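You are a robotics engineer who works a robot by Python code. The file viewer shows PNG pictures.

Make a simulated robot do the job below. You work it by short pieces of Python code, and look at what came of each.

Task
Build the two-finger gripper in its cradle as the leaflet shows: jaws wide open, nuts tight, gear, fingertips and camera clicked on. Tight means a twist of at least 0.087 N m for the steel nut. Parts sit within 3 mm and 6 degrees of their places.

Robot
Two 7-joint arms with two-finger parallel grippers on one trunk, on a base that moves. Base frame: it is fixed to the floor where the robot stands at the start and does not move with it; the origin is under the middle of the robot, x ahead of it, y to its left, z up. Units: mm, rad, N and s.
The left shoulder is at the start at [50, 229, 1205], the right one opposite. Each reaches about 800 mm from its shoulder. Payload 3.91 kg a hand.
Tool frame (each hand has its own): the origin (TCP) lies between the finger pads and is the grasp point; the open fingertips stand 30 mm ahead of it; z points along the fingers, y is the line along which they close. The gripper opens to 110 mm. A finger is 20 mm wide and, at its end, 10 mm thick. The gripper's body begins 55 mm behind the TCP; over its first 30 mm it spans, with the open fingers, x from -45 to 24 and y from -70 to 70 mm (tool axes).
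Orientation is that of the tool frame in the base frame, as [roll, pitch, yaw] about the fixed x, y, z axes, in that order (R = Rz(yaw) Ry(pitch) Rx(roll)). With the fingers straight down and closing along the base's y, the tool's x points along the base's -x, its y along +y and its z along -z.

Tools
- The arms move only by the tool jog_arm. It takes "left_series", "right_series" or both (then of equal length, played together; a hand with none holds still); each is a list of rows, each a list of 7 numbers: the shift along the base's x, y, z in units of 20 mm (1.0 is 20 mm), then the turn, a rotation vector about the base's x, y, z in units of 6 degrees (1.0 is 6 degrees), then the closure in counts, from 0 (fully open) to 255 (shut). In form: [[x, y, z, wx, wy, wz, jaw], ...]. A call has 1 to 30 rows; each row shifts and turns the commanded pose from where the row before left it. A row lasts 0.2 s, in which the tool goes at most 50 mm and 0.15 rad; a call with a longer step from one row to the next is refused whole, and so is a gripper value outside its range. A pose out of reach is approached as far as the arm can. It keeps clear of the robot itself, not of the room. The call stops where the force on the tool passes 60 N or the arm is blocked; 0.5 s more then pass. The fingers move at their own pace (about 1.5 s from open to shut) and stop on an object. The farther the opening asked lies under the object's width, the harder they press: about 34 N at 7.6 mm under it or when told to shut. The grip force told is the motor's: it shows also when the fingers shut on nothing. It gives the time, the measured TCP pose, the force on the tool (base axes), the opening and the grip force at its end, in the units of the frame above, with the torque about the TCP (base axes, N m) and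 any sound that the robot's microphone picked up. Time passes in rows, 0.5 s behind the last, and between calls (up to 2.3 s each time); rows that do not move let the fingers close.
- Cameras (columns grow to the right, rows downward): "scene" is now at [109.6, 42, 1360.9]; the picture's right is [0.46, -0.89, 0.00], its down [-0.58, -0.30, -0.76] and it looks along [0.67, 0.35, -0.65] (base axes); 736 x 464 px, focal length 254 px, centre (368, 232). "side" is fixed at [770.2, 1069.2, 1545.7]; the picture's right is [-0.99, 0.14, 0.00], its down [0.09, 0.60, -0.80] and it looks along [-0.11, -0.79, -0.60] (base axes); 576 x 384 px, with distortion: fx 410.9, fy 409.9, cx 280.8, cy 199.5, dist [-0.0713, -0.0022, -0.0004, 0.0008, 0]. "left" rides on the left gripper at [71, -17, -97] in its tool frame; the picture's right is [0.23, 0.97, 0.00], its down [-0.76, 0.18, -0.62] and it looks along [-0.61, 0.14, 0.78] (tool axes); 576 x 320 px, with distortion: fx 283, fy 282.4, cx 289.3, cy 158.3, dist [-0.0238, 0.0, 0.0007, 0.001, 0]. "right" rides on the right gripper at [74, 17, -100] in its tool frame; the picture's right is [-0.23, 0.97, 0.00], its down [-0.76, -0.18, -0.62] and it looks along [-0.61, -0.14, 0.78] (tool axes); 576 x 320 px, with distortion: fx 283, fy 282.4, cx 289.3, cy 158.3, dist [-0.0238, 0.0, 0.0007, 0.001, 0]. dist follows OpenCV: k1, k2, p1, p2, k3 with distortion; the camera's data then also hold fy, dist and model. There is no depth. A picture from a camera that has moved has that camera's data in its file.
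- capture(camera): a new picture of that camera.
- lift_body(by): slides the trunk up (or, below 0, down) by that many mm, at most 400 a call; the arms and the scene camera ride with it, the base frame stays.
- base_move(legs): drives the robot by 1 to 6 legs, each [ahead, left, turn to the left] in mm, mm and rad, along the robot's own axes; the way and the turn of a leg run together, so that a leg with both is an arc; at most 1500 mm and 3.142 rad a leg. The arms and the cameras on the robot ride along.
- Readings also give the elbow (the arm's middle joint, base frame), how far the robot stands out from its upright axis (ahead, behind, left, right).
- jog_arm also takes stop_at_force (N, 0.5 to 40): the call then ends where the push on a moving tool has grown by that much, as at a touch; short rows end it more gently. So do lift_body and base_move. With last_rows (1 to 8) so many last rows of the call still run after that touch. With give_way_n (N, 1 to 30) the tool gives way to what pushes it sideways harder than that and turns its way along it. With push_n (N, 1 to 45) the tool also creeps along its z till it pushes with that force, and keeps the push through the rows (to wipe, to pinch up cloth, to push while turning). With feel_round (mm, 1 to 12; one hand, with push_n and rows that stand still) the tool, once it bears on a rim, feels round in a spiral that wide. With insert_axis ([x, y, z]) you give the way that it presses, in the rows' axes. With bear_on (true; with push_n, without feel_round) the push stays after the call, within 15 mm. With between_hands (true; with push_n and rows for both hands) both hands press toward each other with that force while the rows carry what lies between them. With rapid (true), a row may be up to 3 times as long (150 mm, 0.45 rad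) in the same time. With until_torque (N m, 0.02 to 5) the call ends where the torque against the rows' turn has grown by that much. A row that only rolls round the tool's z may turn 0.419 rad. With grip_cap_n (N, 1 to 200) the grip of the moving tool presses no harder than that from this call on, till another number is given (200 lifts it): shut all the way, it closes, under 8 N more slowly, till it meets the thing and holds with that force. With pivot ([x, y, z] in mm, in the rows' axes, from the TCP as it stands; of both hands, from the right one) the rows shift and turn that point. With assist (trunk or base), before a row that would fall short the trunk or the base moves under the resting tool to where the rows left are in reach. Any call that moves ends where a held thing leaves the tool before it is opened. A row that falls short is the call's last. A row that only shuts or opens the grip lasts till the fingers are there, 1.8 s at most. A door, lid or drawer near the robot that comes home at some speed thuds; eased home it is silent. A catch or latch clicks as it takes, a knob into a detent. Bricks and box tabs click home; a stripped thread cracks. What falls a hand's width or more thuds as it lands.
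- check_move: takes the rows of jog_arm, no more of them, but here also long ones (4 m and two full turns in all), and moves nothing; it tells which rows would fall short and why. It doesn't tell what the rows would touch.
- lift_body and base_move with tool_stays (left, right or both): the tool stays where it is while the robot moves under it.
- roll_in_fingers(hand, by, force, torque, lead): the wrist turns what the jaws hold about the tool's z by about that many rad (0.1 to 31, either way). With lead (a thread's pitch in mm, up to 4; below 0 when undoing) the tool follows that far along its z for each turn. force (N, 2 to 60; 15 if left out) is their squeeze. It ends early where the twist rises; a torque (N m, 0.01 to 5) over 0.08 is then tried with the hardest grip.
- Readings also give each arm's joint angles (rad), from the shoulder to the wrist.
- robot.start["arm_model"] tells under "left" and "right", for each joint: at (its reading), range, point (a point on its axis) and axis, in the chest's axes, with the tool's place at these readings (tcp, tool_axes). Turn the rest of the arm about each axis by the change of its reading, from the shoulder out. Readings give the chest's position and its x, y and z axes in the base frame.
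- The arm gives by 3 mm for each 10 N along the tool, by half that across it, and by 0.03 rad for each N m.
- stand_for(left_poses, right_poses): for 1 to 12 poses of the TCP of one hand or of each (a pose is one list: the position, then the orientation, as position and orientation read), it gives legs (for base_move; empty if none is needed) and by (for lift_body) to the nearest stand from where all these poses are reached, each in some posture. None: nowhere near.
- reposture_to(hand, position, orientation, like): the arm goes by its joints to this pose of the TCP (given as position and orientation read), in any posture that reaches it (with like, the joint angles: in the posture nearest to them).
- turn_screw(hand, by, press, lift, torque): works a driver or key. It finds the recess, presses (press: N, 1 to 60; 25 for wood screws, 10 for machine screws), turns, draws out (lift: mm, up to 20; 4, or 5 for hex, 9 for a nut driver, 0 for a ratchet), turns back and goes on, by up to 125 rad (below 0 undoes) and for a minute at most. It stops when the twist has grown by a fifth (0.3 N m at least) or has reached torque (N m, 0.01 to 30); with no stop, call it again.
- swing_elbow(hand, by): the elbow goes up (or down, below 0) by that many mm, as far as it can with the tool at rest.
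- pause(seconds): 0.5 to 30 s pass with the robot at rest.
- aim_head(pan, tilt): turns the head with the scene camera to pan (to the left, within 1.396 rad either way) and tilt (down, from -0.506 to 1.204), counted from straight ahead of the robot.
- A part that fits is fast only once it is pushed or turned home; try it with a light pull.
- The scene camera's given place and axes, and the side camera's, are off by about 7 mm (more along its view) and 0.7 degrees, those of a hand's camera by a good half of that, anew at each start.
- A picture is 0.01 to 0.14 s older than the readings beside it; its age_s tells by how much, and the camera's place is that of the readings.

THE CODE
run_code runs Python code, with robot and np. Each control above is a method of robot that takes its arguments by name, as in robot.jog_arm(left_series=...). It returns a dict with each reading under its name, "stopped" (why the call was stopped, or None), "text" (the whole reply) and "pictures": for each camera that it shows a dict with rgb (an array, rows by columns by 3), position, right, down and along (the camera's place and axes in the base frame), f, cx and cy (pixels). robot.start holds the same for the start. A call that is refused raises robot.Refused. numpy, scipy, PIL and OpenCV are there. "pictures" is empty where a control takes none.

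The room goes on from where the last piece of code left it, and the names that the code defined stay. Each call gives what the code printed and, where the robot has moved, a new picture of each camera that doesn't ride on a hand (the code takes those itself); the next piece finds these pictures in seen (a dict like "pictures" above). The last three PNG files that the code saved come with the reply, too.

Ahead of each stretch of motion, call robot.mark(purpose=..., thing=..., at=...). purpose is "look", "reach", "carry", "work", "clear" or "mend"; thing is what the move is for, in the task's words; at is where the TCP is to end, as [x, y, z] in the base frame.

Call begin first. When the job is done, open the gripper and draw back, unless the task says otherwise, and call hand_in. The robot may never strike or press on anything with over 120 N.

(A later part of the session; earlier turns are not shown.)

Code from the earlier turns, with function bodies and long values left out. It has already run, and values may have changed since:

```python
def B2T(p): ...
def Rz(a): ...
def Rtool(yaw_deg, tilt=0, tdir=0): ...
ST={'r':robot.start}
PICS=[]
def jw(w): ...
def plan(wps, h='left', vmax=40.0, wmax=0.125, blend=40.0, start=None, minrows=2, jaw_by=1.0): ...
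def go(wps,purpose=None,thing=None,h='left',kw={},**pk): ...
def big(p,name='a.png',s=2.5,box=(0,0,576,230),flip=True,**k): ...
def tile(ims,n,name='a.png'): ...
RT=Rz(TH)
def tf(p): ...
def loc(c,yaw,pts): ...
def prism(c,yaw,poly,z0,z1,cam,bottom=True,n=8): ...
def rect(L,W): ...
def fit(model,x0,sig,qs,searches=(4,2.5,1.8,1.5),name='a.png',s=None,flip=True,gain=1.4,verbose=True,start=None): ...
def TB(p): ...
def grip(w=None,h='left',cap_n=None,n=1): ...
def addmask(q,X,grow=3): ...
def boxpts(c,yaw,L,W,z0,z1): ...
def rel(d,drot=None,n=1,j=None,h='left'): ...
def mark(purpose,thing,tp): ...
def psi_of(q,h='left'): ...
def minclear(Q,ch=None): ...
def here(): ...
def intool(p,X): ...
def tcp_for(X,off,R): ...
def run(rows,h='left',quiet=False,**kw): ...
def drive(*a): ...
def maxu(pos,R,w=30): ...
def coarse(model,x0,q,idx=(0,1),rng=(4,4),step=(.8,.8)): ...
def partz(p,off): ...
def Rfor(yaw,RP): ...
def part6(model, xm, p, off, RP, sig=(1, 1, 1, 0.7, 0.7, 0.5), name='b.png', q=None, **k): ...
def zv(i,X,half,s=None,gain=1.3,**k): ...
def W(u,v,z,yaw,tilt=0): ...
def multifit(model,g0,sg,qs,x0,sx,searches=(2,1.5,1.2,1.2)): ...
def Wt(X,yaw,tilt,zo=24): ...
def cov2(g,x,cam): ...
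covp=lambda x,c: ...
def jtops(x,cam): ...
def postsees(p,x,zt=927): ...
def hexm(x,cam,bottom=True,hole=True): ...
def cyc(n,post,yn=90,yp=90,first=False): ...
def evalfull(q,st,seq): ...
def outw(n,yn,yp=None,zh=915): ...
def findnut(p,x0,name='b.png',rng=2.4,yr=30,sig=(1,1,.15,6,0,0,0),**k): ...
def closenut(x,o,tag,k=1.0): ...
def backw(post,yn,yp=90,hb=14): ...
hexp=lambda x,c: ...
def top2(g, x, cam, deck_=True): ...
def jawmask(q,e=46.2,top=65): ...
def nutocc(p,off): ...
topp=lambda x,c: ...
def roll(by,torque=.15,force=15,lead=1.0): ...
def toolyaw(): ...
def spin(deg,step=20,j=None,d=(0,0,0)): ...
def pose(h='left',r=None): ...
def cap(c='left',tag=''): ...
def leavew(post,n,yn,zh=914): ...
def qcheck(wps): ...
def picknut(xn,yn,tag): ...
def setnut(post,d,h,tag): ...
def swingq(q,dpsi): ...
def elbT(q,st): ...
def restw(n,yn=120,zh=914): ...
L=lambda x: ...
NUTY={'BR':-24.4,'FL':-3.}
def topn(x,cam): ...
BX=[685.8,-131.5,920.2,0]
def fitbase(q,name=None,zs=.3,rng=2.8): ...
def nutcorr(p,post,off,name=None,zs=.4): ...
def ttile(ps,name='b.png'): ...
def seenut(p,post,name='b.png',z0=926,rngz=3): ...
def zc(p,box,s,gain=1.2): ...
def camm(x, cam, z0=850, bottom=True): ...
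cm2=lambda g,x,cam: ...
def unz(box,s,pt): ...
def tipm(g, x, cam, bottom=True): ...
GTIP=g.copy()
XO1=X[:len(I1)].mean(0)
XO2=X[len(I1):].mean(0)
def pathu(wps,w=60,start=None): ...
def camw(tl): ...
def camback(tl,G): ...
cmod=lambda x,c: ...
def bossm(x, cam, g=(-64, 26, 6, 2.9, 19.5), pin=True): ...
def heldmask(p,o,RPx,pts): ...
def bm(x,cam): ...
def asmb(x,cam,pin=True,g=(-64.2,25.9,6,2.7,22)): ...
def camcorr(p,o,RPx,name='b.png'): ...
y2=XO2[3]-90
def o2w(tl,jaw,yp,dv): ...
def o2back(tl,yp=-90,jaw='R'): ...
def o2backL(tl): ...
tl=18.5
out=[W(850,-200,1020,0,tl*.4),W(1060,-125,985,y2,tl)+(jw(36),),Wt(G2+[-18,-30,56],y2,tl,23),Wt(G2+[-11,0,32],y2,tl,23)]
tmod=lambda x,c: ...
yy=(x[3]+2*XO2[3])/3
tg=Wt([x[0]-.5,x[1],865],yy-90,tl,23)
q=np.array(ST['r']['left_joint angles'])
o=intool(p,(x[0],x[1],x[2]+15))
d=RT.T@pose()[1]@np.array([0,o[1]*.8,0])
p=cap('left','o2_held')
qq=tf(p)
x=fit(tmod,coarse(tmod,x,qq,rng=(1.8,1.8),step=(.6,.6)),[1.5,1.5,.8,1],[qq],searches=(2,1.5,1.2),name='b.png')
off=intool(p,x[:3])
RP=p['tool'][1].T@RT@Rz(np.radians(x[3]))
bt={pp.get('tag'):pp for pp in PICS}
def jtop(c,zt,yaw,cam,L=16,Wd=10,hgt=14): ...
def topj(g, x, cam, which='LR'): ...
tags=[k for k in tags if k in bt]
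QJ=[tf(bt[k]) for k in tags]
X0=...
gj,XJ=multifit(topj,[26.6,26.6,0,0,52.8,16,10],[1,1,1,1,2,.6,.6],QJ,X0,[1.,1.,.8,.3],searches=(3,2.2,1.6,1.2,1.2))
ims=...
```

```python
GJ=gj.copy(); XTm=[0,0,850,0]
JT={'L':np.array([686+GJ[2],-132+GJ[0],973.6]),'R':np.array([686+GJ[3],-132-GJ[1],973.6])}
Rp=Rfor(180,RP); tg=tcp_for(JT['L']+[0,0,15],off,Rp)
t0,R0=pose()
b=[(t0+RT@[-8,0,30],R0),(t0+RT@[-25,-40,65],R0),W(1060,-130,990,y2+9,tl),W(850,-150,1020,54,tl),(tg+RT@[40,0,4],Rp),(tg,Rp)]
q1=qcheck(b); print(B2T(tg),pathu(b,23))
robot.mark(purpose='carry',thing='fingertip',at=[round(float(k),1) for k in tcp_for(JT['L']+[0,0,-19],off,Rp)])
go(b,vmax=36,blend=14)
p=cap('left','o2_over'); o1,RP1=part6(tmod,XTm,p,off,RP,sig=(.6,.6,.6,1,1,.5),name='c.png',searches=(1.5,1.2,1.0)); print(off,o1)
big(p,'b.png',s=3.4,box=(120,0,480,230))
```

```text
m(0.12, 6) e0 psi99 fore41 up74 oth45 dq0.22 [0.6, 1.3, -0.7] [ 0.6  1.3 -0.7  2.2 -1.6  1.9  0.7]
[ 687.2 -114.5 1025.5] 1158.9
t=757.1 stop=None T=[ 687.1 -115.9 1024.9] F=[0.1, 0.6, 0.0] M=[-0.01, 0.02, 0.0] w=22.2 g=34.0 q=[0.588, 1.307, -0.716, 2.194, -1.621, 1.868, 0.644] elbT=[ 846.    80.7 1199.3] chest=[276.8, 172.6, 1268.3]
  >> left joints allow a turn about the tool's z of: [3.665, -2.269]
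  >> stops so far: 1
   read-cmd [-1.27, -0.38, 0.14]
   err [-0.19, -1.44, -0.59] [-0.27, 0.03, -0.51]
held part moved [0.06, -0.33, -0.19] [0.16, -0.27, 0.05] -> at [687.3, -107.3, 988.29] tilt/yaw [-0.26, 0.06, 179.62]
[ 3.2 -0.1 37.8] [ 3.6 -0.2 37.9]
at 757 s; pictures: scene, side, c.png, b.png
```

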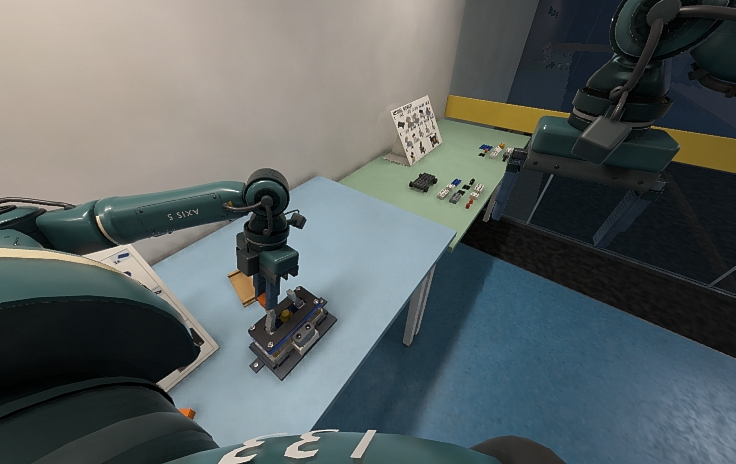

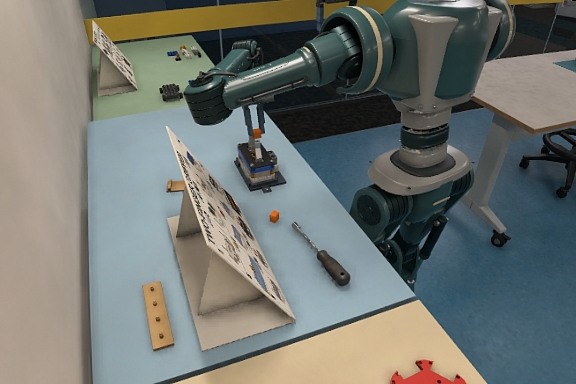

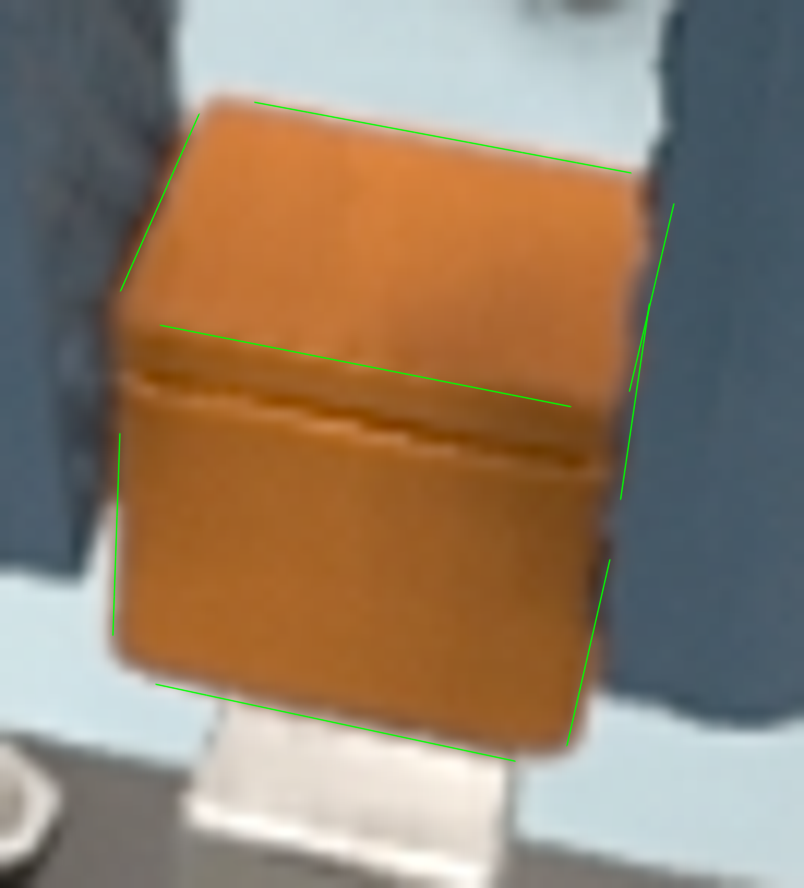

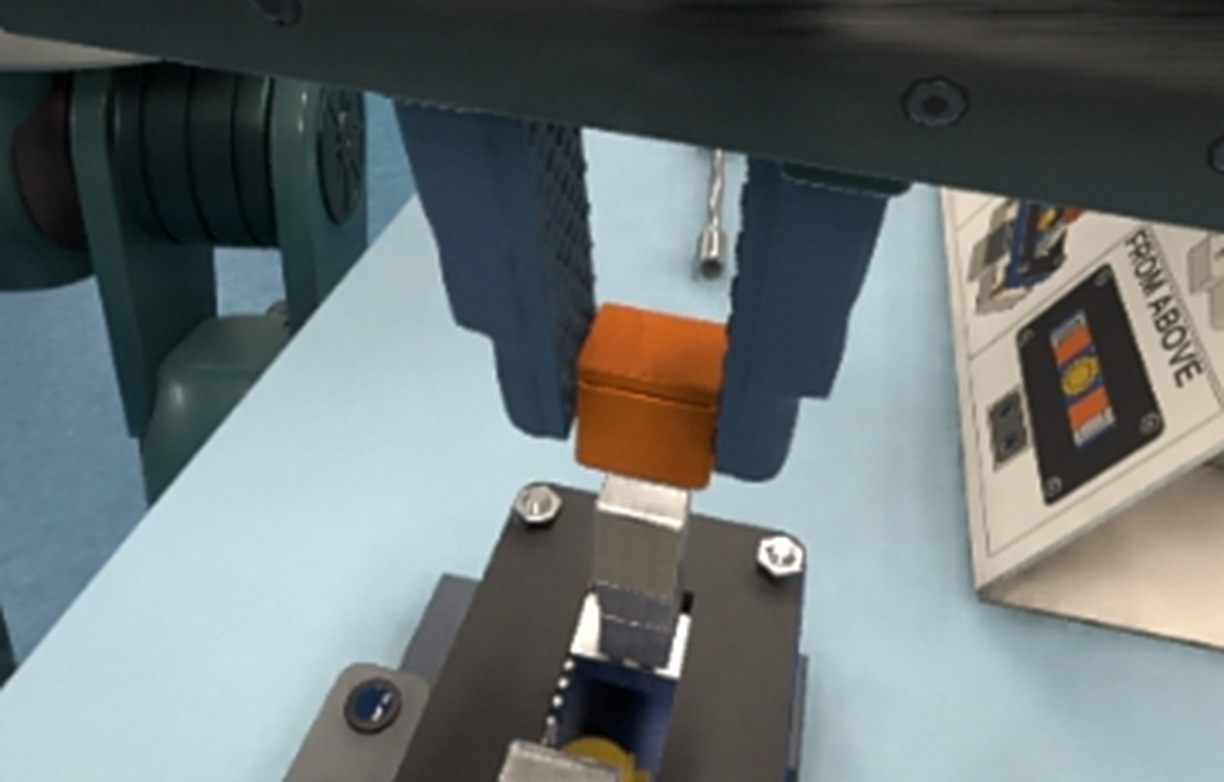

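```python
TIPBOX=boxpts((0,0),0,22.6,16.8,0,22.4)
CAPON={}
def tipcorr(p,o,RPx,jaw,name='b.png',free=.25):
    q=heldmask(p,o,RPx,TIPBOX)
    for k in CAPON: addmask(q,boxpts(JT[k][:2],0,24,18,953,978),1)
    which=''.join(k for k in 'LR' if k not in CAPON); i=0 if jaw=='L' else 1
    def m(x,c):
        g=GJ.copy(); g[i]+=x[4]; g[2+i]+=x[5]; return topj(g,x[:4],c,which)
    x0=[686,-132,919.8,0,0,0]; xs=coarse(m,x0,q,idx=(0,1,2),rng=(3,3,2),step=(.75,.75,1))
    x=fit(m,x0,[2,2,1.2,.3,free,free],[q],searches=(1.8,1.5,1.2),start=xs,name=name,s=5)
    P=loc(x[:2],x[3],[GJ[2+i]+x[5],(GJ[i]+x[4])*(1 if jaw=='L' else -1),0]); c=partz(p,o); Rw=RT.T@p['tool'][1]@RPx
    yaw=np.degrees(np.arctan2(Rw[1,0],Rw[0,0])); h=c[2]-x[2]-GJ[4]
    print('corr',(P[:2]-c[:2]).round(2),'cap bottom over jaw top',h.round(2),'axis lean',np.degrees(Rw[:2,2]).round(2),'yaw rel',round((yaw-x[3]+90)%180-90,2)); return P[:2]-c[:2],h
off=(off+o1)/2
d,h=tipcorr(p,off,RP1,'L')
```

```text
fit [685.95, -132.14, 919.79, 0.08, 0.04, -0.14] 
  sd [0.1, 0.27, 0.36, 0.09, 0.17, 0.14] med px 0.22
corr [-0.2  1.5] cap bottom over jaw top 14.77 axis lean [-0.2  0. ] yaw rel -0.46
at 757 s; pictures: b.png
```

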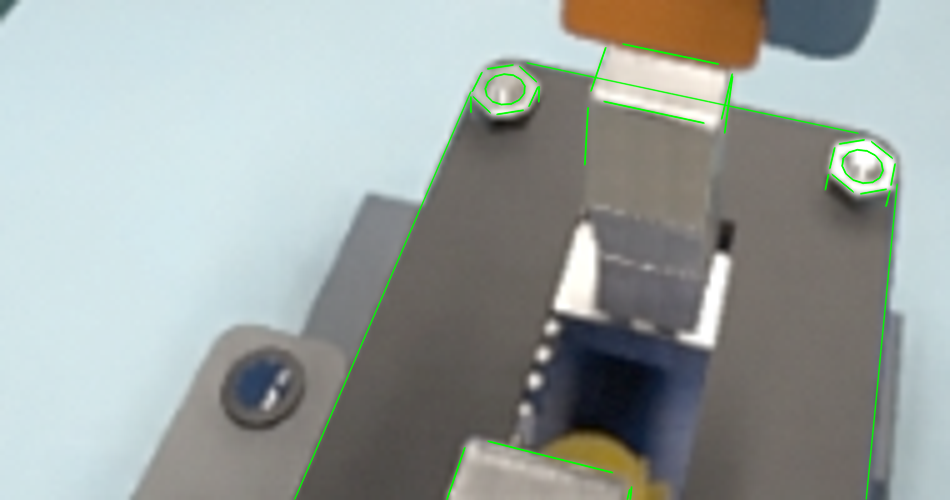

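```python
run(rel((d[0],d[1],-(h-3.)),drot=(0,0,.4),n=2))
p=cap('left','o2_over2'); o1,RP1=part6(tmod,XTm,p,off,RP,sig=(.6,.6,.6,1,1,.5),name=None,searches=(1.5,1.2,1.0)); print(o1)
d,h=tipcorr(p,off,RP1,'L')
```

```text
t=757.8 stop=None T=[ 686.4 -116.1 1014.7] F=[0.0, 0.3, 0.1] M=[0.0, 0.01, 0.01] w=22.2 g=34.3 q=[0.564, 1.302, -0.731, 2.189, -1.648, 1.838, 0.646] elbT=[ 844.8   83.  1197.1] chest=[276.8, 172.5, 1268.3]
  >> left joints allow a turn about the tool's z of: [3.665, -2.269]
  >> stops so far: 1
   read-cmd [-1.74, -2.07, 1.72]
held part moved [0.05, -0.12, -0.12] [0.19, -0.44, 0.08] -> at [686.83, -106.46, 977.07] tilt/yaw [0.31, 0.1, -179.72]
[ 3.6 -0.2 37.9]
fit [686.66, -132.78, 920.49, 0.21, 0.01, 0.04] 
  sd [0.09, 0.33, 0.4, 0.08, 0.25, 0.21] med px 0.26
corr [1.1 0.1] cap bottom over jaw top 2.88 axis lean [-0.2 -0.1] yaw rel 0.07
at 758 s; pictures: scene, side, b.png
```

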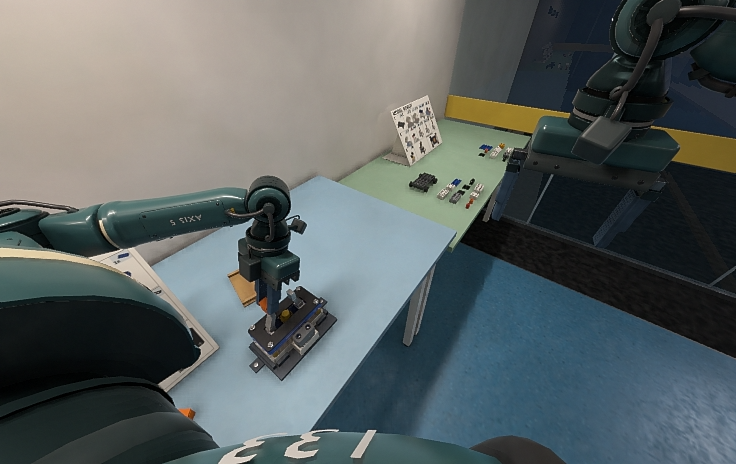

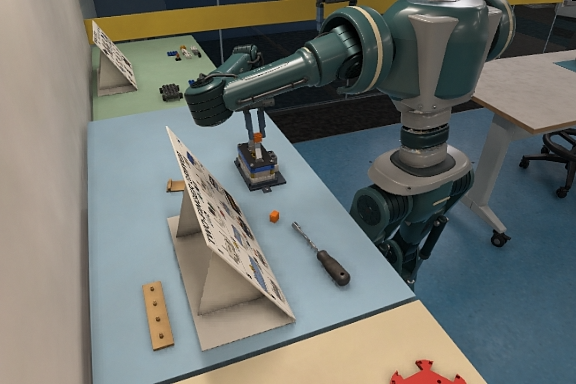

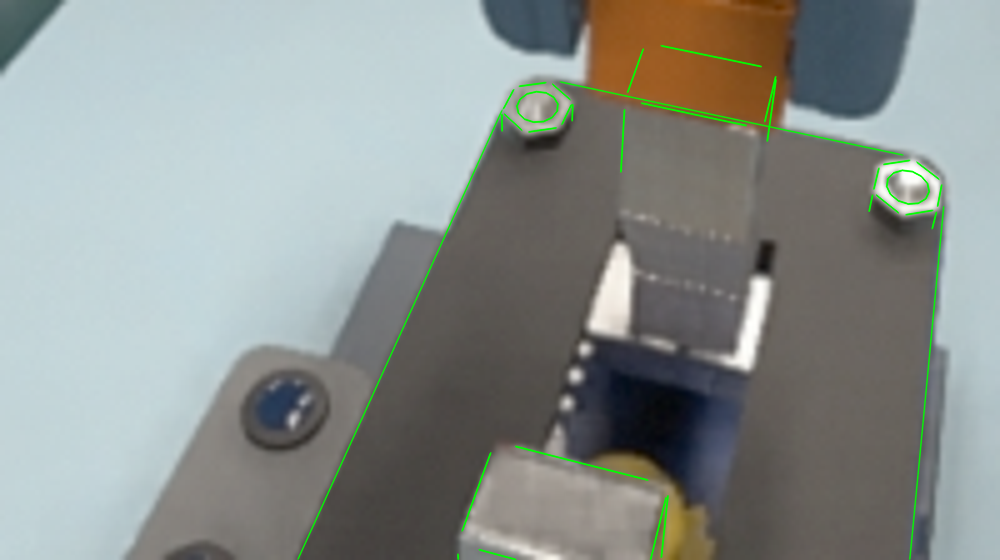

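```python
run(rel((d[0]*.9,d[1]*.9,-1.0)))
p=cap('left','o2_over3'); d,h=tipcorr(p,off,RP1,'L',name=None)
if np.abs(d).max()<1.0:
    r=run(rel((d[0]*.8,d[1]*.8,-.5))+rel((0,0,-(h+7.5)),n=12),stop_at_force=5,give_way_n=1.5)
    p=cap('left','o2_on'); o1,RP1=part6(tmod,XTm,p,off,RP,sig=(.6,.6,.6,1.5,1.5,.5),name=None,searches=(1.5,1.2,1.0)); print(o1); d,h=tipcorr(p,(o1+off)/2,RP1,'L')
```

```text
t=758.4 stop=None T=[ 688.1 -115.2 1011.8] F=[0.0, 0.1, 0.4] M=[0.03, -0.02, -0.02] w=22.2 g=34.1 q=[0.56, 1.307, -0.731, 2.183, -1.651, 1.833, 0.637] elbT=[ 846.1   82.4 1195.9] chest=[276.8, 172.5, 1268.3]
  >> left joints allow a turn about the tool's z of: [3.491, -2.269]
  >> stops so far: 1
   read-cmd [-1.03, -1.29, -0.18]
fit [686.02, -132.34, 918.99, 0.14, -0.01, -0.06] 
  sd [0.09, 0.28, 0.36, 0.08, 0.25, 0.2] med px 0.25
corr [-1.1  0.7] cap bottom over jaw top 2.07 axis lean [-0.2 -0. ] yaw rel 0.14
at 758 s; pictures: scene, side
```

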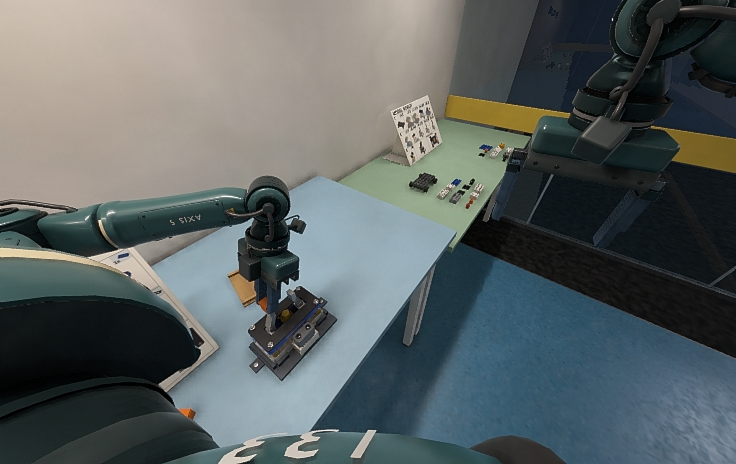

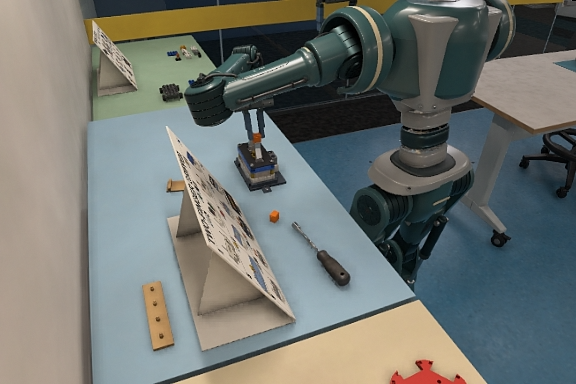

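```python
r=run(rel((d[0]*.6,d[1]*.6,-.5))+rel((0,0,-(h+7.5)),n=12),stop_at_force=5,give_way_n=1.5)
p=cap('left','o2_on'); o1,RP1=part6(tmod,XTm,p,off,RP,sig=(.6,.6,.6,1.5,1.5,.5),name=None,searches=(1.5,1.2,1.0)); print(o1); d,h=tipcorr(p,(o1+off)/2,RP1,'L')
```

```text
t=761.3 stop=None T=[ 688.1 -114.9 1003. ] F=[-0.3, -0.1, -0.5] M=[-0.01, -0.02, 0.03] w=22.2 g=33.4 q=[0.543, 1.302, -0.745, 2.176, -1.674, 1.813, 0.634] elbT=[ 843.    80.2 1193.9] chest=[276.8, 172.5, 1268.3]
  >> left joints allow a turn about the tool's z of: [3.491, -2.269]
  >> stops so far: 1
held part moved [-0.12, 0.09, -0.1] [0.63, -0.69, 0.04] -> at [687.55, -105.34, 966.15] tilt/yaw [0.72, 0.71, -179.76]
[ 3.4 -0.  38. ]
fit [685.97, -131.36, 919.37, 0.14, 0.0, 0.0] 
  sd [0.08, 0.23, 0.33, 0.1, 0.25, 0.25] med px 0.24
corr [-0.4  0.5] cap bottom over jaw top -6.98 axis lean [-0.5 -0.5] yaw rel 0.09
at 761 s; pictures: scene, side, b.png
```

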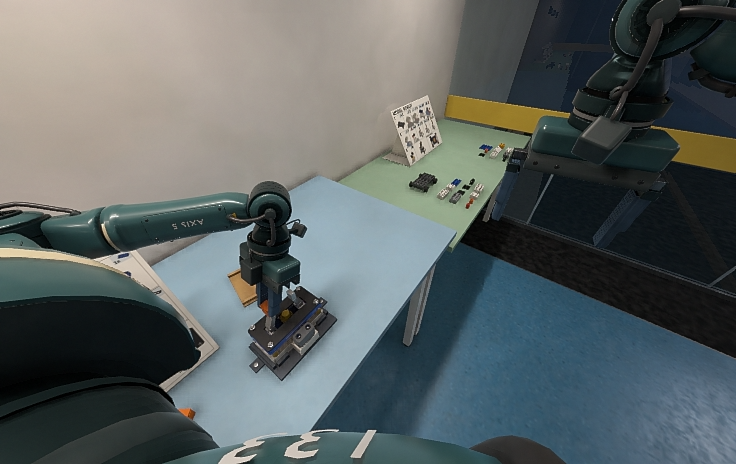

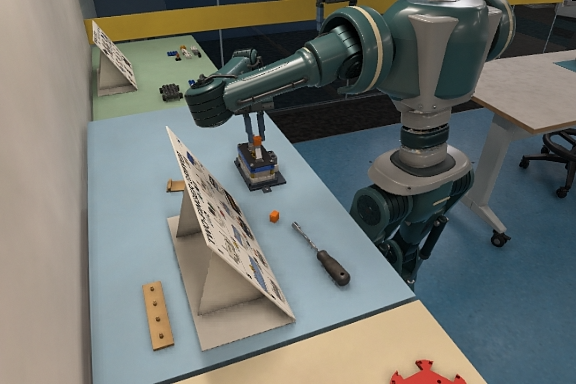

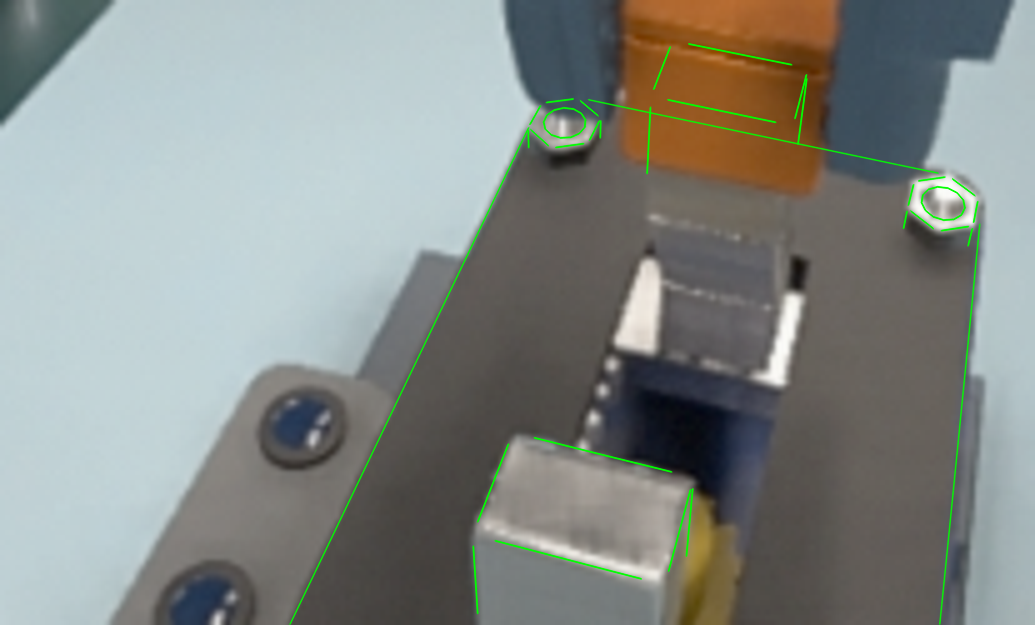

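```python
mark('work','fingertip',here()+[0,0,-11])
r=run(rel((-.2,.3,-6),n=4)+rel((0,0,-10),n=12),stop_at_force=13,give_way_n=2)
p=cap('left','o2_on2'); o1,RP1=part6(tmod,XTm,p,off,RP,sig=(.6,.6,.6,1.5,1.5,.5),name=None,searches=(1.5,1.2,1.0)); print(o1); d,h=tipcorr(p,(o1+off)/2,RP1,'L')
```

```text
t=765.0 stop=stopped in row 16 (left hand): the force on the tool changed by as much as was asked; the commanded pose now lies on the row's line, as far along as the tool got T=[ 687.8 -115.2  992.2] F=[-0.6, -0.4, 0.8] M=[-0.03, -0.04, 0.02] w=22.2 g=34.4 q=[0.529, 1.29, -0.757, 2.161, -1.698, 1.798, 0.623] elbT=[ 843.3   80.7 1190.5] chest=[276.6, 172.6, 1268.1]
  >> left joints allow a turn about the tool's z of: [3.491, -2.269]
  >> heard: snap
  >> stops so far: 1
  >> stopped in row 16 (left hand): the force on the tool changed by as much as was asked; the commanded pose now lies on the row's line, as far along as the tool got
held part moved [-0.1, 0.1, -0.1] [0.56, -0.65, 0.04] -> at [687.37, -106.47, 955.27] tilt/yaw [0.6, 1.0, -179.86]
[ 3.3 -0.  38. ]
fit [685.7, -132.14, 919.01, 0.12, 0.0, 0.0] 
  sd [0.09, 0.28, 0.38, 0.11, 0.25, 0.25] med px 0.27
corr [-0.5  0.9] cap bottom over jaw top -17.51 axis lean [-0.4 -0.6] yaw rel 0.01
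at 765 s; pictures: scene, side, b.png
```

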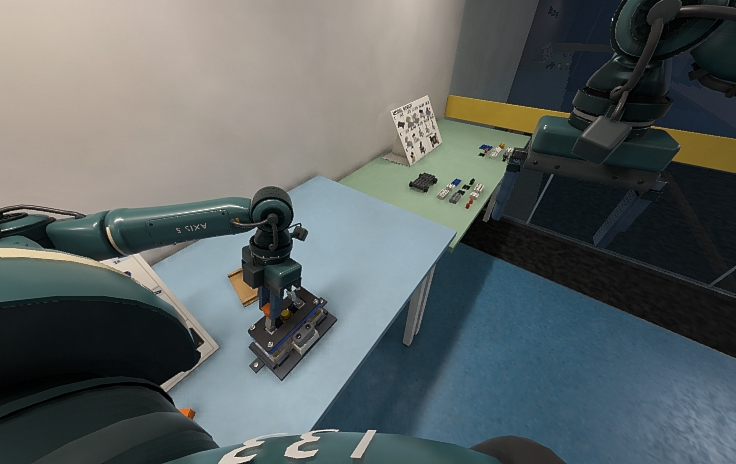

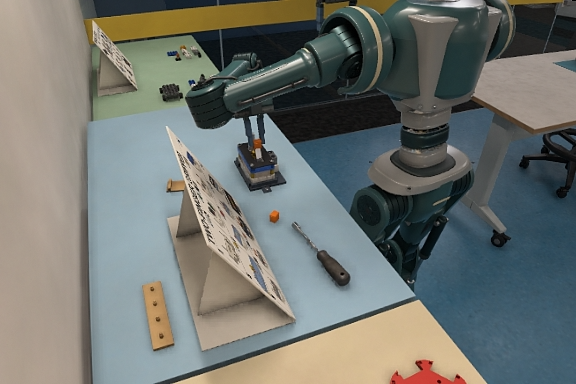

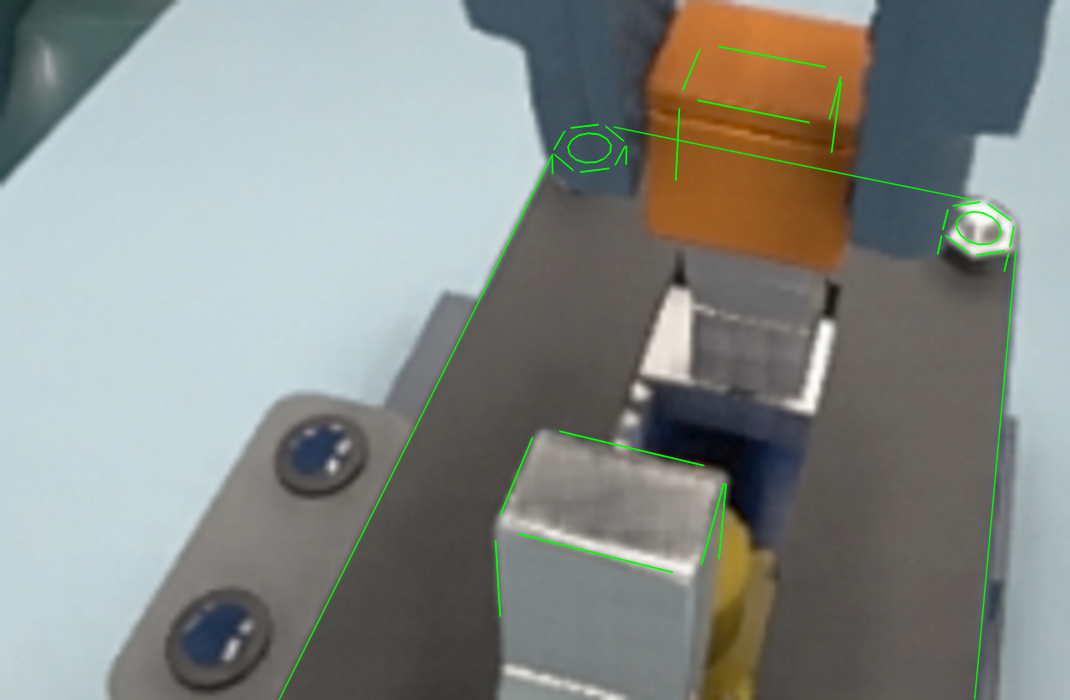

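```python
r=run(rel((0,0,3.5),n=7),stop_at_force=2.5)
p=cap('left','o2_pull'); o1,RP1=part6(tmod,XTm,p,off,RP,sig=(.6,.6,.6,1.5,1.5,.5),name=None,searches=(1.5,1.2,1.0)); d,h=tipcorr(p,(o1+off)/2,RP1,'L',name=None)
```

```text
t=766.4 stop=stopped in row 4 (left hand): the force on the tool changed by as much as was asked; the commanded pose now lies on the row's line, as far along as the tool got T=[ 687.9 -115.   992.6] F=[-0.4, 0.4, -0.2] M=[-0.02, 0.0, -0.01] w=22.2 g=33.9 q=[0.529, 1.292, -0.757, 2.162, -1.696, 1.798, 0.623] elbT=[ 843.3   80.7 1190.5] chest=[276.8, 172.5, 1268.3]
  >> left joints allow a turn about the tool's z of: [3.491, -2.269]
  >> stops so far: 1
  >> stopped in row 4 (left hand): the force on the tool changed by as much as was asked; the commanded pose now lies on the row's line, as far along as the tool got
held part moved [-0.11, 0.11, -0.11] [0.61, -0.81, 0.05] -> at [687.44, -106.27, 955.67] tilt/yaw [0.86, 1.07, -179.85]
fit [685.86, -132.43, 919.13, 0.21, 0.0, 0.0] 
  sd [0.09, 0.28, 0.38, 0.11, 0.25, 0.25] med px 0.28
corr [-0.4  0.4] cap bottom over jaw top -17.23 axis lean [-0.6 -0.7] yaw rel -0.06
at 766 s; pictures: scene, side
```

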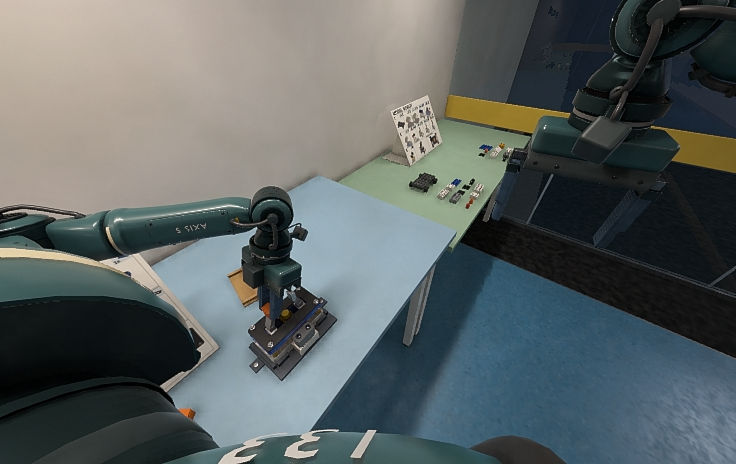

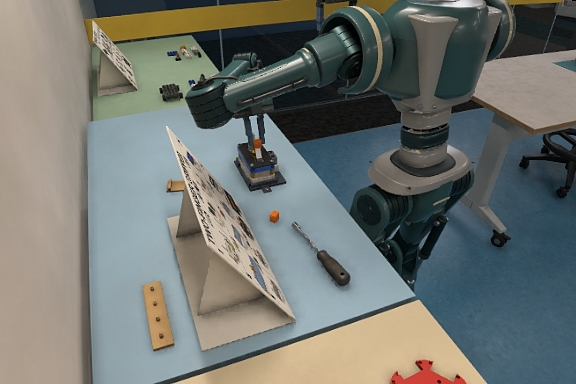

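```python
CAPON['L']=1
t=here(); R0=pose()[1]
mark('clear','fingertip',t+[0,-3,36]); grip(34)
go([(TB(t+[0,-3,36]),Rtool(90,14,90))],vmax=22)
p=cap('left','o2_rel'); big(p,'b.png',s=3.4,box=(120,0,480,230))
drive(306.0,221,-80.3,'reach','fingertip')
t1=3; G1=np.array([XO1[0],XO1[1],865.]); y1=XO1[3]+90
a=[Wt(G1+[-6,-25,62],y1-6,t1,23),Wt(G1+[0,0,32],y1,t1,23)]
q1=qcheck(a+[Wt(G1,y1,t1,23)])
print(robot.check_move(left_series=plan(a+[Wt(G1,y1,t1,23)],vmax=30,blend=14))['text'][:300])
```

```text
t=767.0 stop=None T=[ 687.9 -115.   992.6] F=[0.3, 0.7, -0.1] M=[-0.02, -0.01, -0.01] w=34.1 g=0.0 q=[0.529, 1.29, -0.757, 2.162, -1.696, 1.798, 0.623] elbT=[ 843.3   80.7 1190.5] chest=[276.8, 172.5, 1268.3]
  >> left joints allow a turn about the tool's z of: [3.491, -2.269]
  >> stops so far: 1
   read-cmd [0.0, 0.0, 0.0]
t=768.1 stop=None T=[ 688.8 -117.7 1029.4] F=[-0.5, 0.7, 0.3] M=[-0.01, 0.03, 0.0] w=34.1 g=0.1 q=[0.569, 1.36, -0.693, 2.238, -1.634, 1.791, 0.639] elbT=[ 847.7   90.6 1212.7] chest=[276.7, 172.7, 1268.3]
  >> left joints allow a turn about the tool's z of: [3.491, -2.269]
  >> stops so far: 1
   read-cmd [1.16, 0.49, 0.66]
   err [1.16, 0.49, 0.66] [0.12, 0.17, -0.16]
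base T [310.3 217.2] -80.34 None
t=769.7 stop=None T=[ 687.6   -7.2 1029.6] F=[0.3, -0.2, 0.4] M=[0.0, 0.01, 0.0] w=34.1 g=0.0 q=[0.569, 1.356, -0.693, 2.238, -1.635, 1.792, 0.641] elbT=[ 847.7  202.7 1208.2] chest=[253.2, 282.2, 1269.0]
  >> stops so far: 1
m(0.11, 4) e0 psi53 fore94 up87 oth36 dq0.17 [0.2, 1.7, -1.1] [ 0.2  1.7 -1.1  2.3 -2.1  0.8  1.4]
every row is in reach
at 770 s; pictures: scene, side, b.png
```

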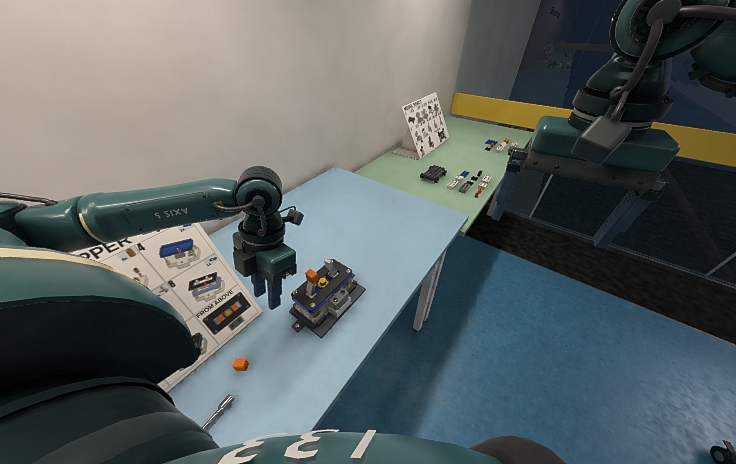

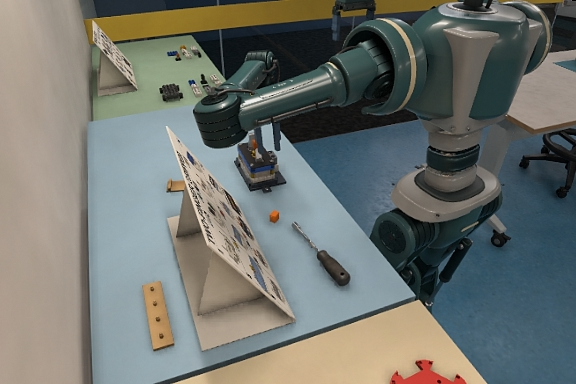

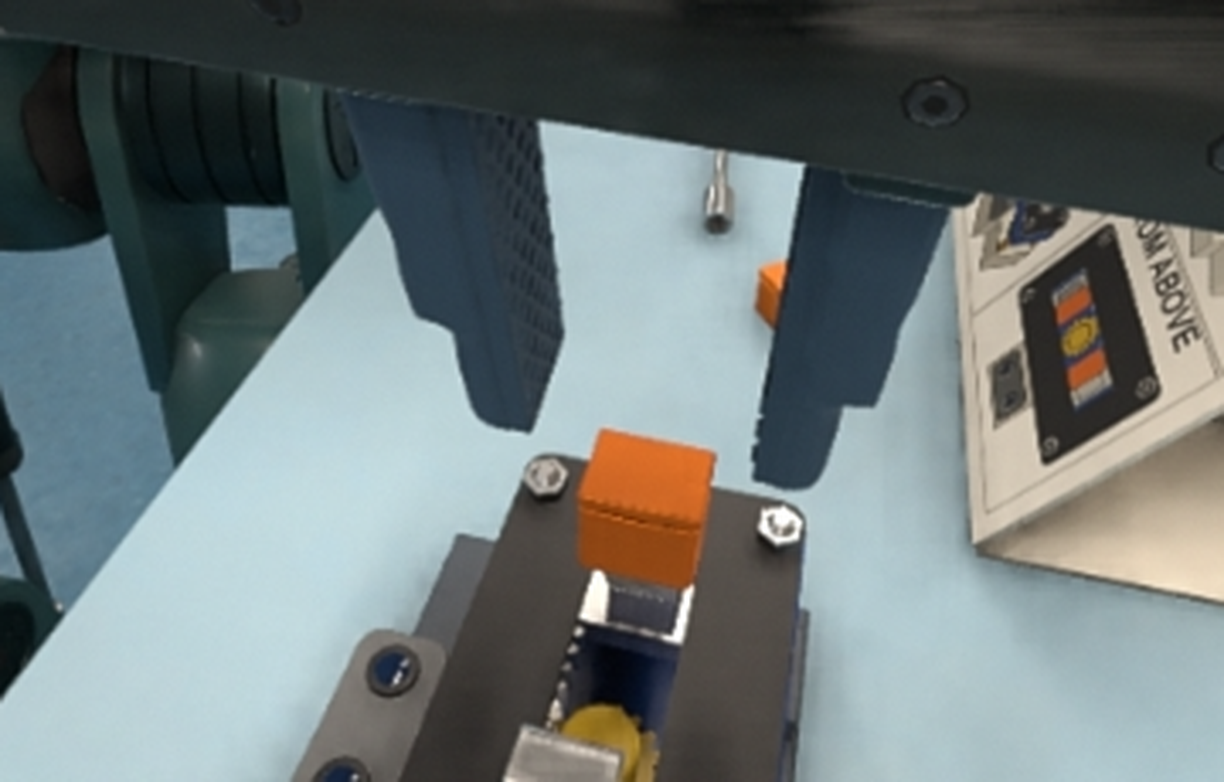

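```python
go(a,'reach','fingertip',vmax=30,blend=14)
p=cap('left','o1_hover'); qq=tf(p); x=coarse(tmod,XO1,qq,rng=(4,4),step=(.8,.8)); x=fit(tmod,x,[1.5,1.5,.5,2],[qq],searches=(2,1.5,1.2),name='b.png'); print(intool(p,(x[0],x[1],865)))
```

```text
t=771.8 stop=None T=[710.4  94.3 920.7] F=[0.2, -0.3, -0.2] M=[0.02, 0.02, -0.05] w=34.1 g=0.0 q=[0.215, 1.789, -1.098, 2.375, -2.063, 0.843, 1.342] elbT=[ 848.   259.5 1319. ] chest=[253.3, 281.9, 1269.0]
  >> left joints allow a turn about the tool's z of: [5.411, -1.571]
  >> stops so far: 1
   read-cmd [-0.23, 1.31, 0.73]
   err [-0.23, 1.31, 0.73] [0.1, 0.18, -0.11]
fit [710.74, 93.19, 852.46, 39.09] 
  sd [0.46, 0.39, 1.16, 0.86] med px 0.2
[ 3.5  0.3 54.6]
at 772 s; pictures: scene, side, b.png
```

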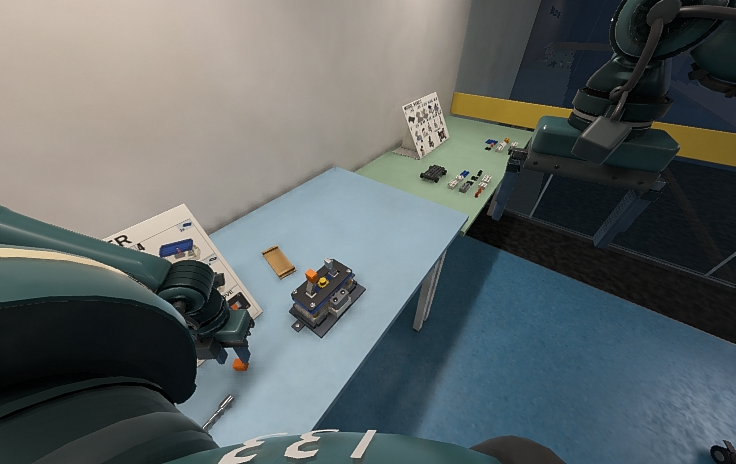

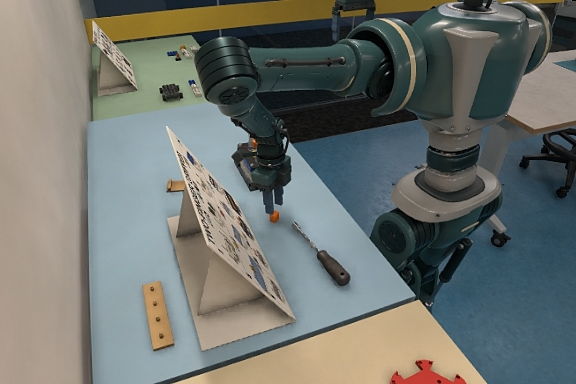

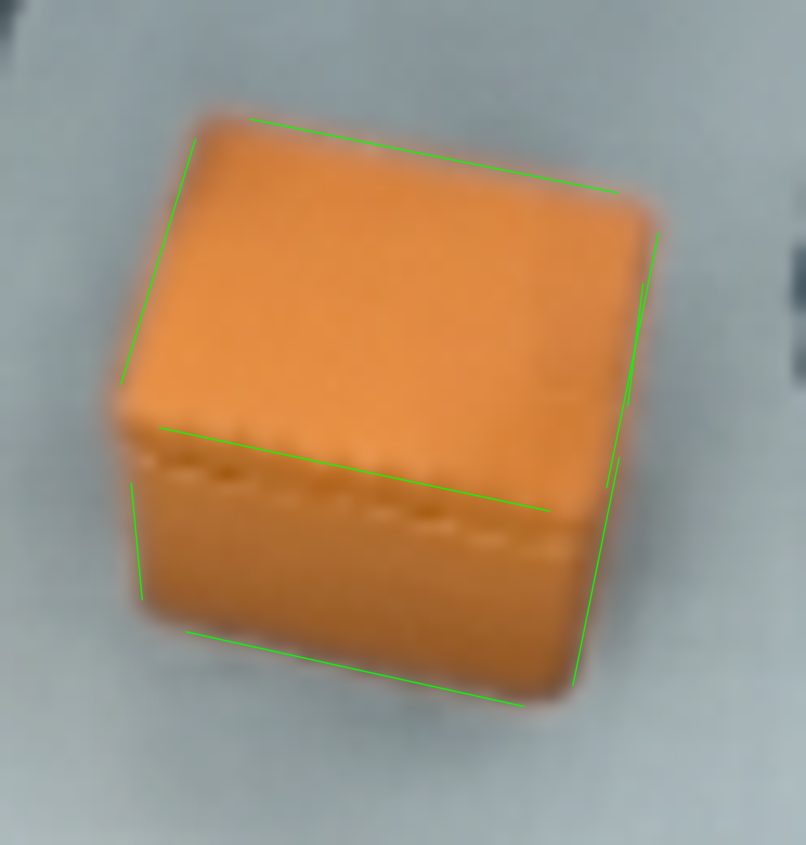

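```python
x[2]=850; x=fit(tmod,coarse(tmod,x,qq,rng=(1.8,1.8),step=(.6,.6)),[1.5,1.5,0,1],[qq],searches=(2,1.5,1.2),name=None)
tg=Wt([x[0],x[1],865],x[3]+90,t1,23)
go([tg+(jw(31),)],'reach','fingertip',vmax=13,kw=dict(stop_at_force=6))
p=cap('left','o1_pre'); qq=tf(p); x=fit(tmod,coarse(tmod,x,qq,rng=(2.4,2.4),step=(.6,.6)),[1.5,1.5,.2,1],[qq],searches=(2,1.5,1.2),name=None); o=intool(p,(x[0],x[1],x[2]+15)); print(o)
d=RT.T@pose()[1]@np.array([0,o[1]*.7,0])
if np.abs(d).max()>.7: run(rel(d,j=jw(27)),quiet=True)
grip()
p=cap('left','o1_held'); qq=tf(p); x=fit(tmod,coarse(tmod,x,qq,rng=(1.8,1.8),step=(.6,.6)),[1.5,1.5,.3,1],[qq],searches=(2,1.5,1.2),name='b.png')
off=intool(p,x[:3]); RP=p['tool'][1].T@RT@Rz(np.radians(x[3])); print('bottom centre in tool',off)
Rp=Rfor(0,RP); tg=tcp_for(JT['R']+[0,0,15],off,Rp); t0,R0=pose()
b=[(t0+[0,0,35],R0),W(725,0,990,115,t1),W(740,-100,1022,100,t1),(tg+RT@[28,4,3],Rp),(tg,Rp)]; q1=qcheck(b); print(B2T(tg))
```

```text
fit [709.81, 94.02, 850.0, 38.88] 
  sd [0.15, 0.14, 0.0, 0.77] med px 0.3
t=773.9 stop=None T=[711.6  93.3 886.2] F=[0.0, 0.4, -0.3] M=[0.03, 0.01, 0.0] w=31.5 g=0.1 q=[0.185, 1.691, -1.129, 2.302, -2.162, 0.836, 1.384] elbT=[ 851.8  251.8 1290.2] chest=[253.2, 281.9, 1269.0]
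  >> left joints allow a turn about the tool's z of: [4.363, -1.571]
  >> stops so far: 1
   read-cmd [1.11, 1.02, -2.03]
   err [1.02, 0.21, -1.77] [-0.15, -0.13, 0.12]
fit [710.77, 93.37, 850.02, 39.21] 
  sd [0.15, 0.15, 0.2, 0.77] med px 0.22
[ 0.8  0.5 21.6]
t=774.5 stop=None T=[711.8  93.8 886.6] F=[0.2, 0.3, 0.3] M=[-0.01, 0.0, -0.02] w=22.5 g=34.2 q=[0.185, 1.689, -1.127, 2.3, -2.157, 0.836, 1.379] elbT=[ 851.8  251.8 1290.2] chest=[253.3, 281.9, 1269.0]
  >> left joints allow a turn about the tool's z of: [4.363, -1.571]
  >> stops so far: 1
   read-cmd [1.32, 1.48, -1.63]
fit [711.58, 95.16, 850.03, 39.33] 
  sd [0.41, 0.32, 0.29, 0.83] med px 0.1
bottom centre in tool [ 0.7 -0.4 36.9]
m(0.14, 6) e0 psi114 fore71 up68 oth41 dq0.18 [0.8, 0.9, -0.8] [ 0.8  0.9 -0.8  1.8 -1.9  1.9  0.5]
[ 686.3 -159.2 1025.5]
at 775 s; pictures: scene, side, b.png
```

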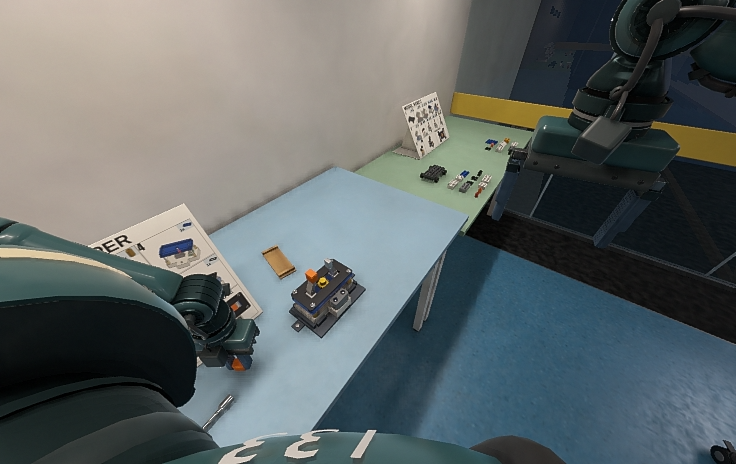

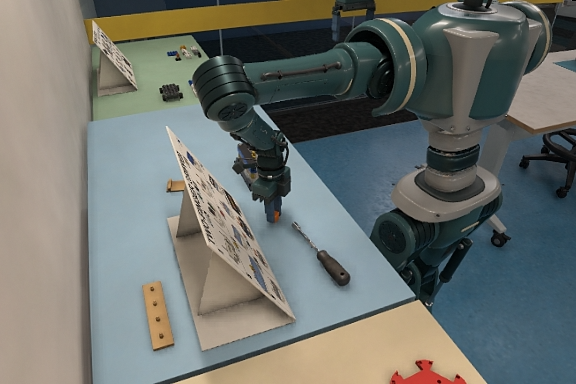

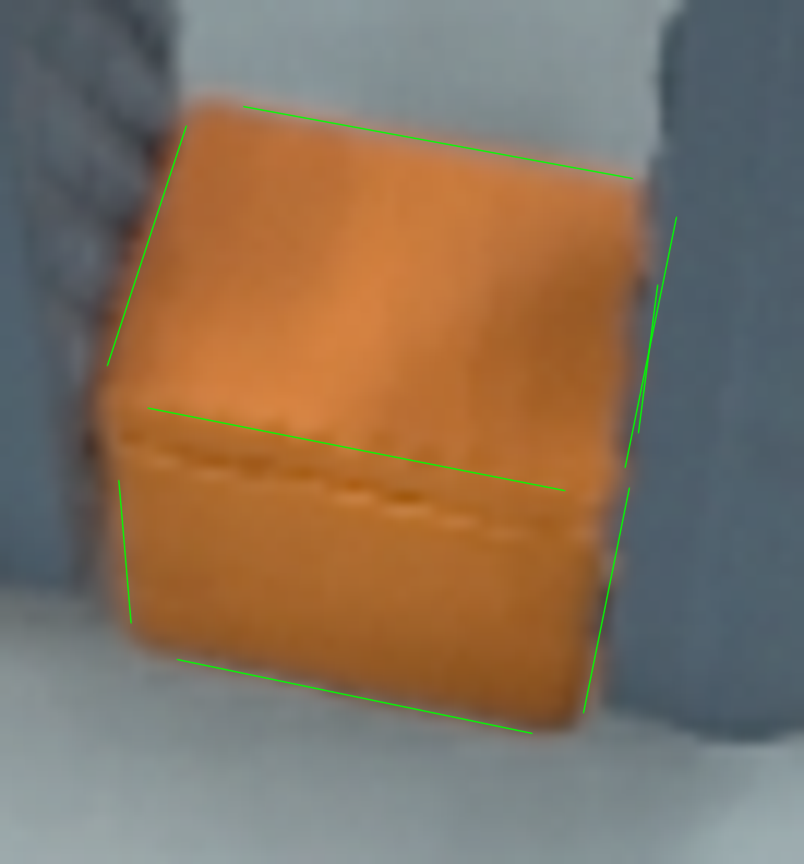

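```python
off[1]=-.15
robot.mark(purpose='carry',thing='fingertip',at=[round(float(k),1) for k in tcp_for(JT['R']+[0,0,-17.5],off,Rp)])
go(b,vmax=32,blend=14)
p=cap('left','o1_over'); o1,RP1=part6(tmod,XTm,p,off,RP,sig=(.3,.6,.5,1,1,.5),name='c.png',searches=(1.5,1.2,1.0)); print(off,o1); off=(off+o1)/2
d,h=tipcorr(p,off,RP1,'R')
```

```text
t=777.5 stop=None T=[ 684.5 -160.9 1024.8] F=[0.1, 0.4, 0.0] M=[-0.01, -0.02, -0.01] w=22.3 g=34.8 q=[0.88, 0.969, -0.838, 1.827, -1.881, 1.827, 0.513] elbT=[ 811.1   99.4 1157.6] chest=[252.7, 282.8, 1267.6]
  >> left joints allow a turn about the tool's z of: [3.491, -2.443]
  >> stops so far: 1
   read-cmd [-0.35, 0.11, -2.0]
   err [-1.87, -1.64, -0.66] [-0.08, -0.28, -0.1]
held part moved [-0.05, -0.09, -0.06] [-0.48, -0.04, 0.01] -> at [684.43, -159.42, 988.17] tilt/yaw [-0.63, -0.29, -0.02]
[ 0.7 -0.1 36.9] [ 0.8 -0.1 36.9]
fit [685.77, -131.75, 918.88, 0.34, -0.05, -0.1] 
  sd [0.11, 0.13, 0.36, 0.09, 0.16, 0.15] med px 0.2
corr [2.1 1.6] cap bottom over jaw top 15.51 axis lean [-0.3  0.6] yaw rel -0.36
at 778 s; pictures: scene, side, c.png, b.png
```

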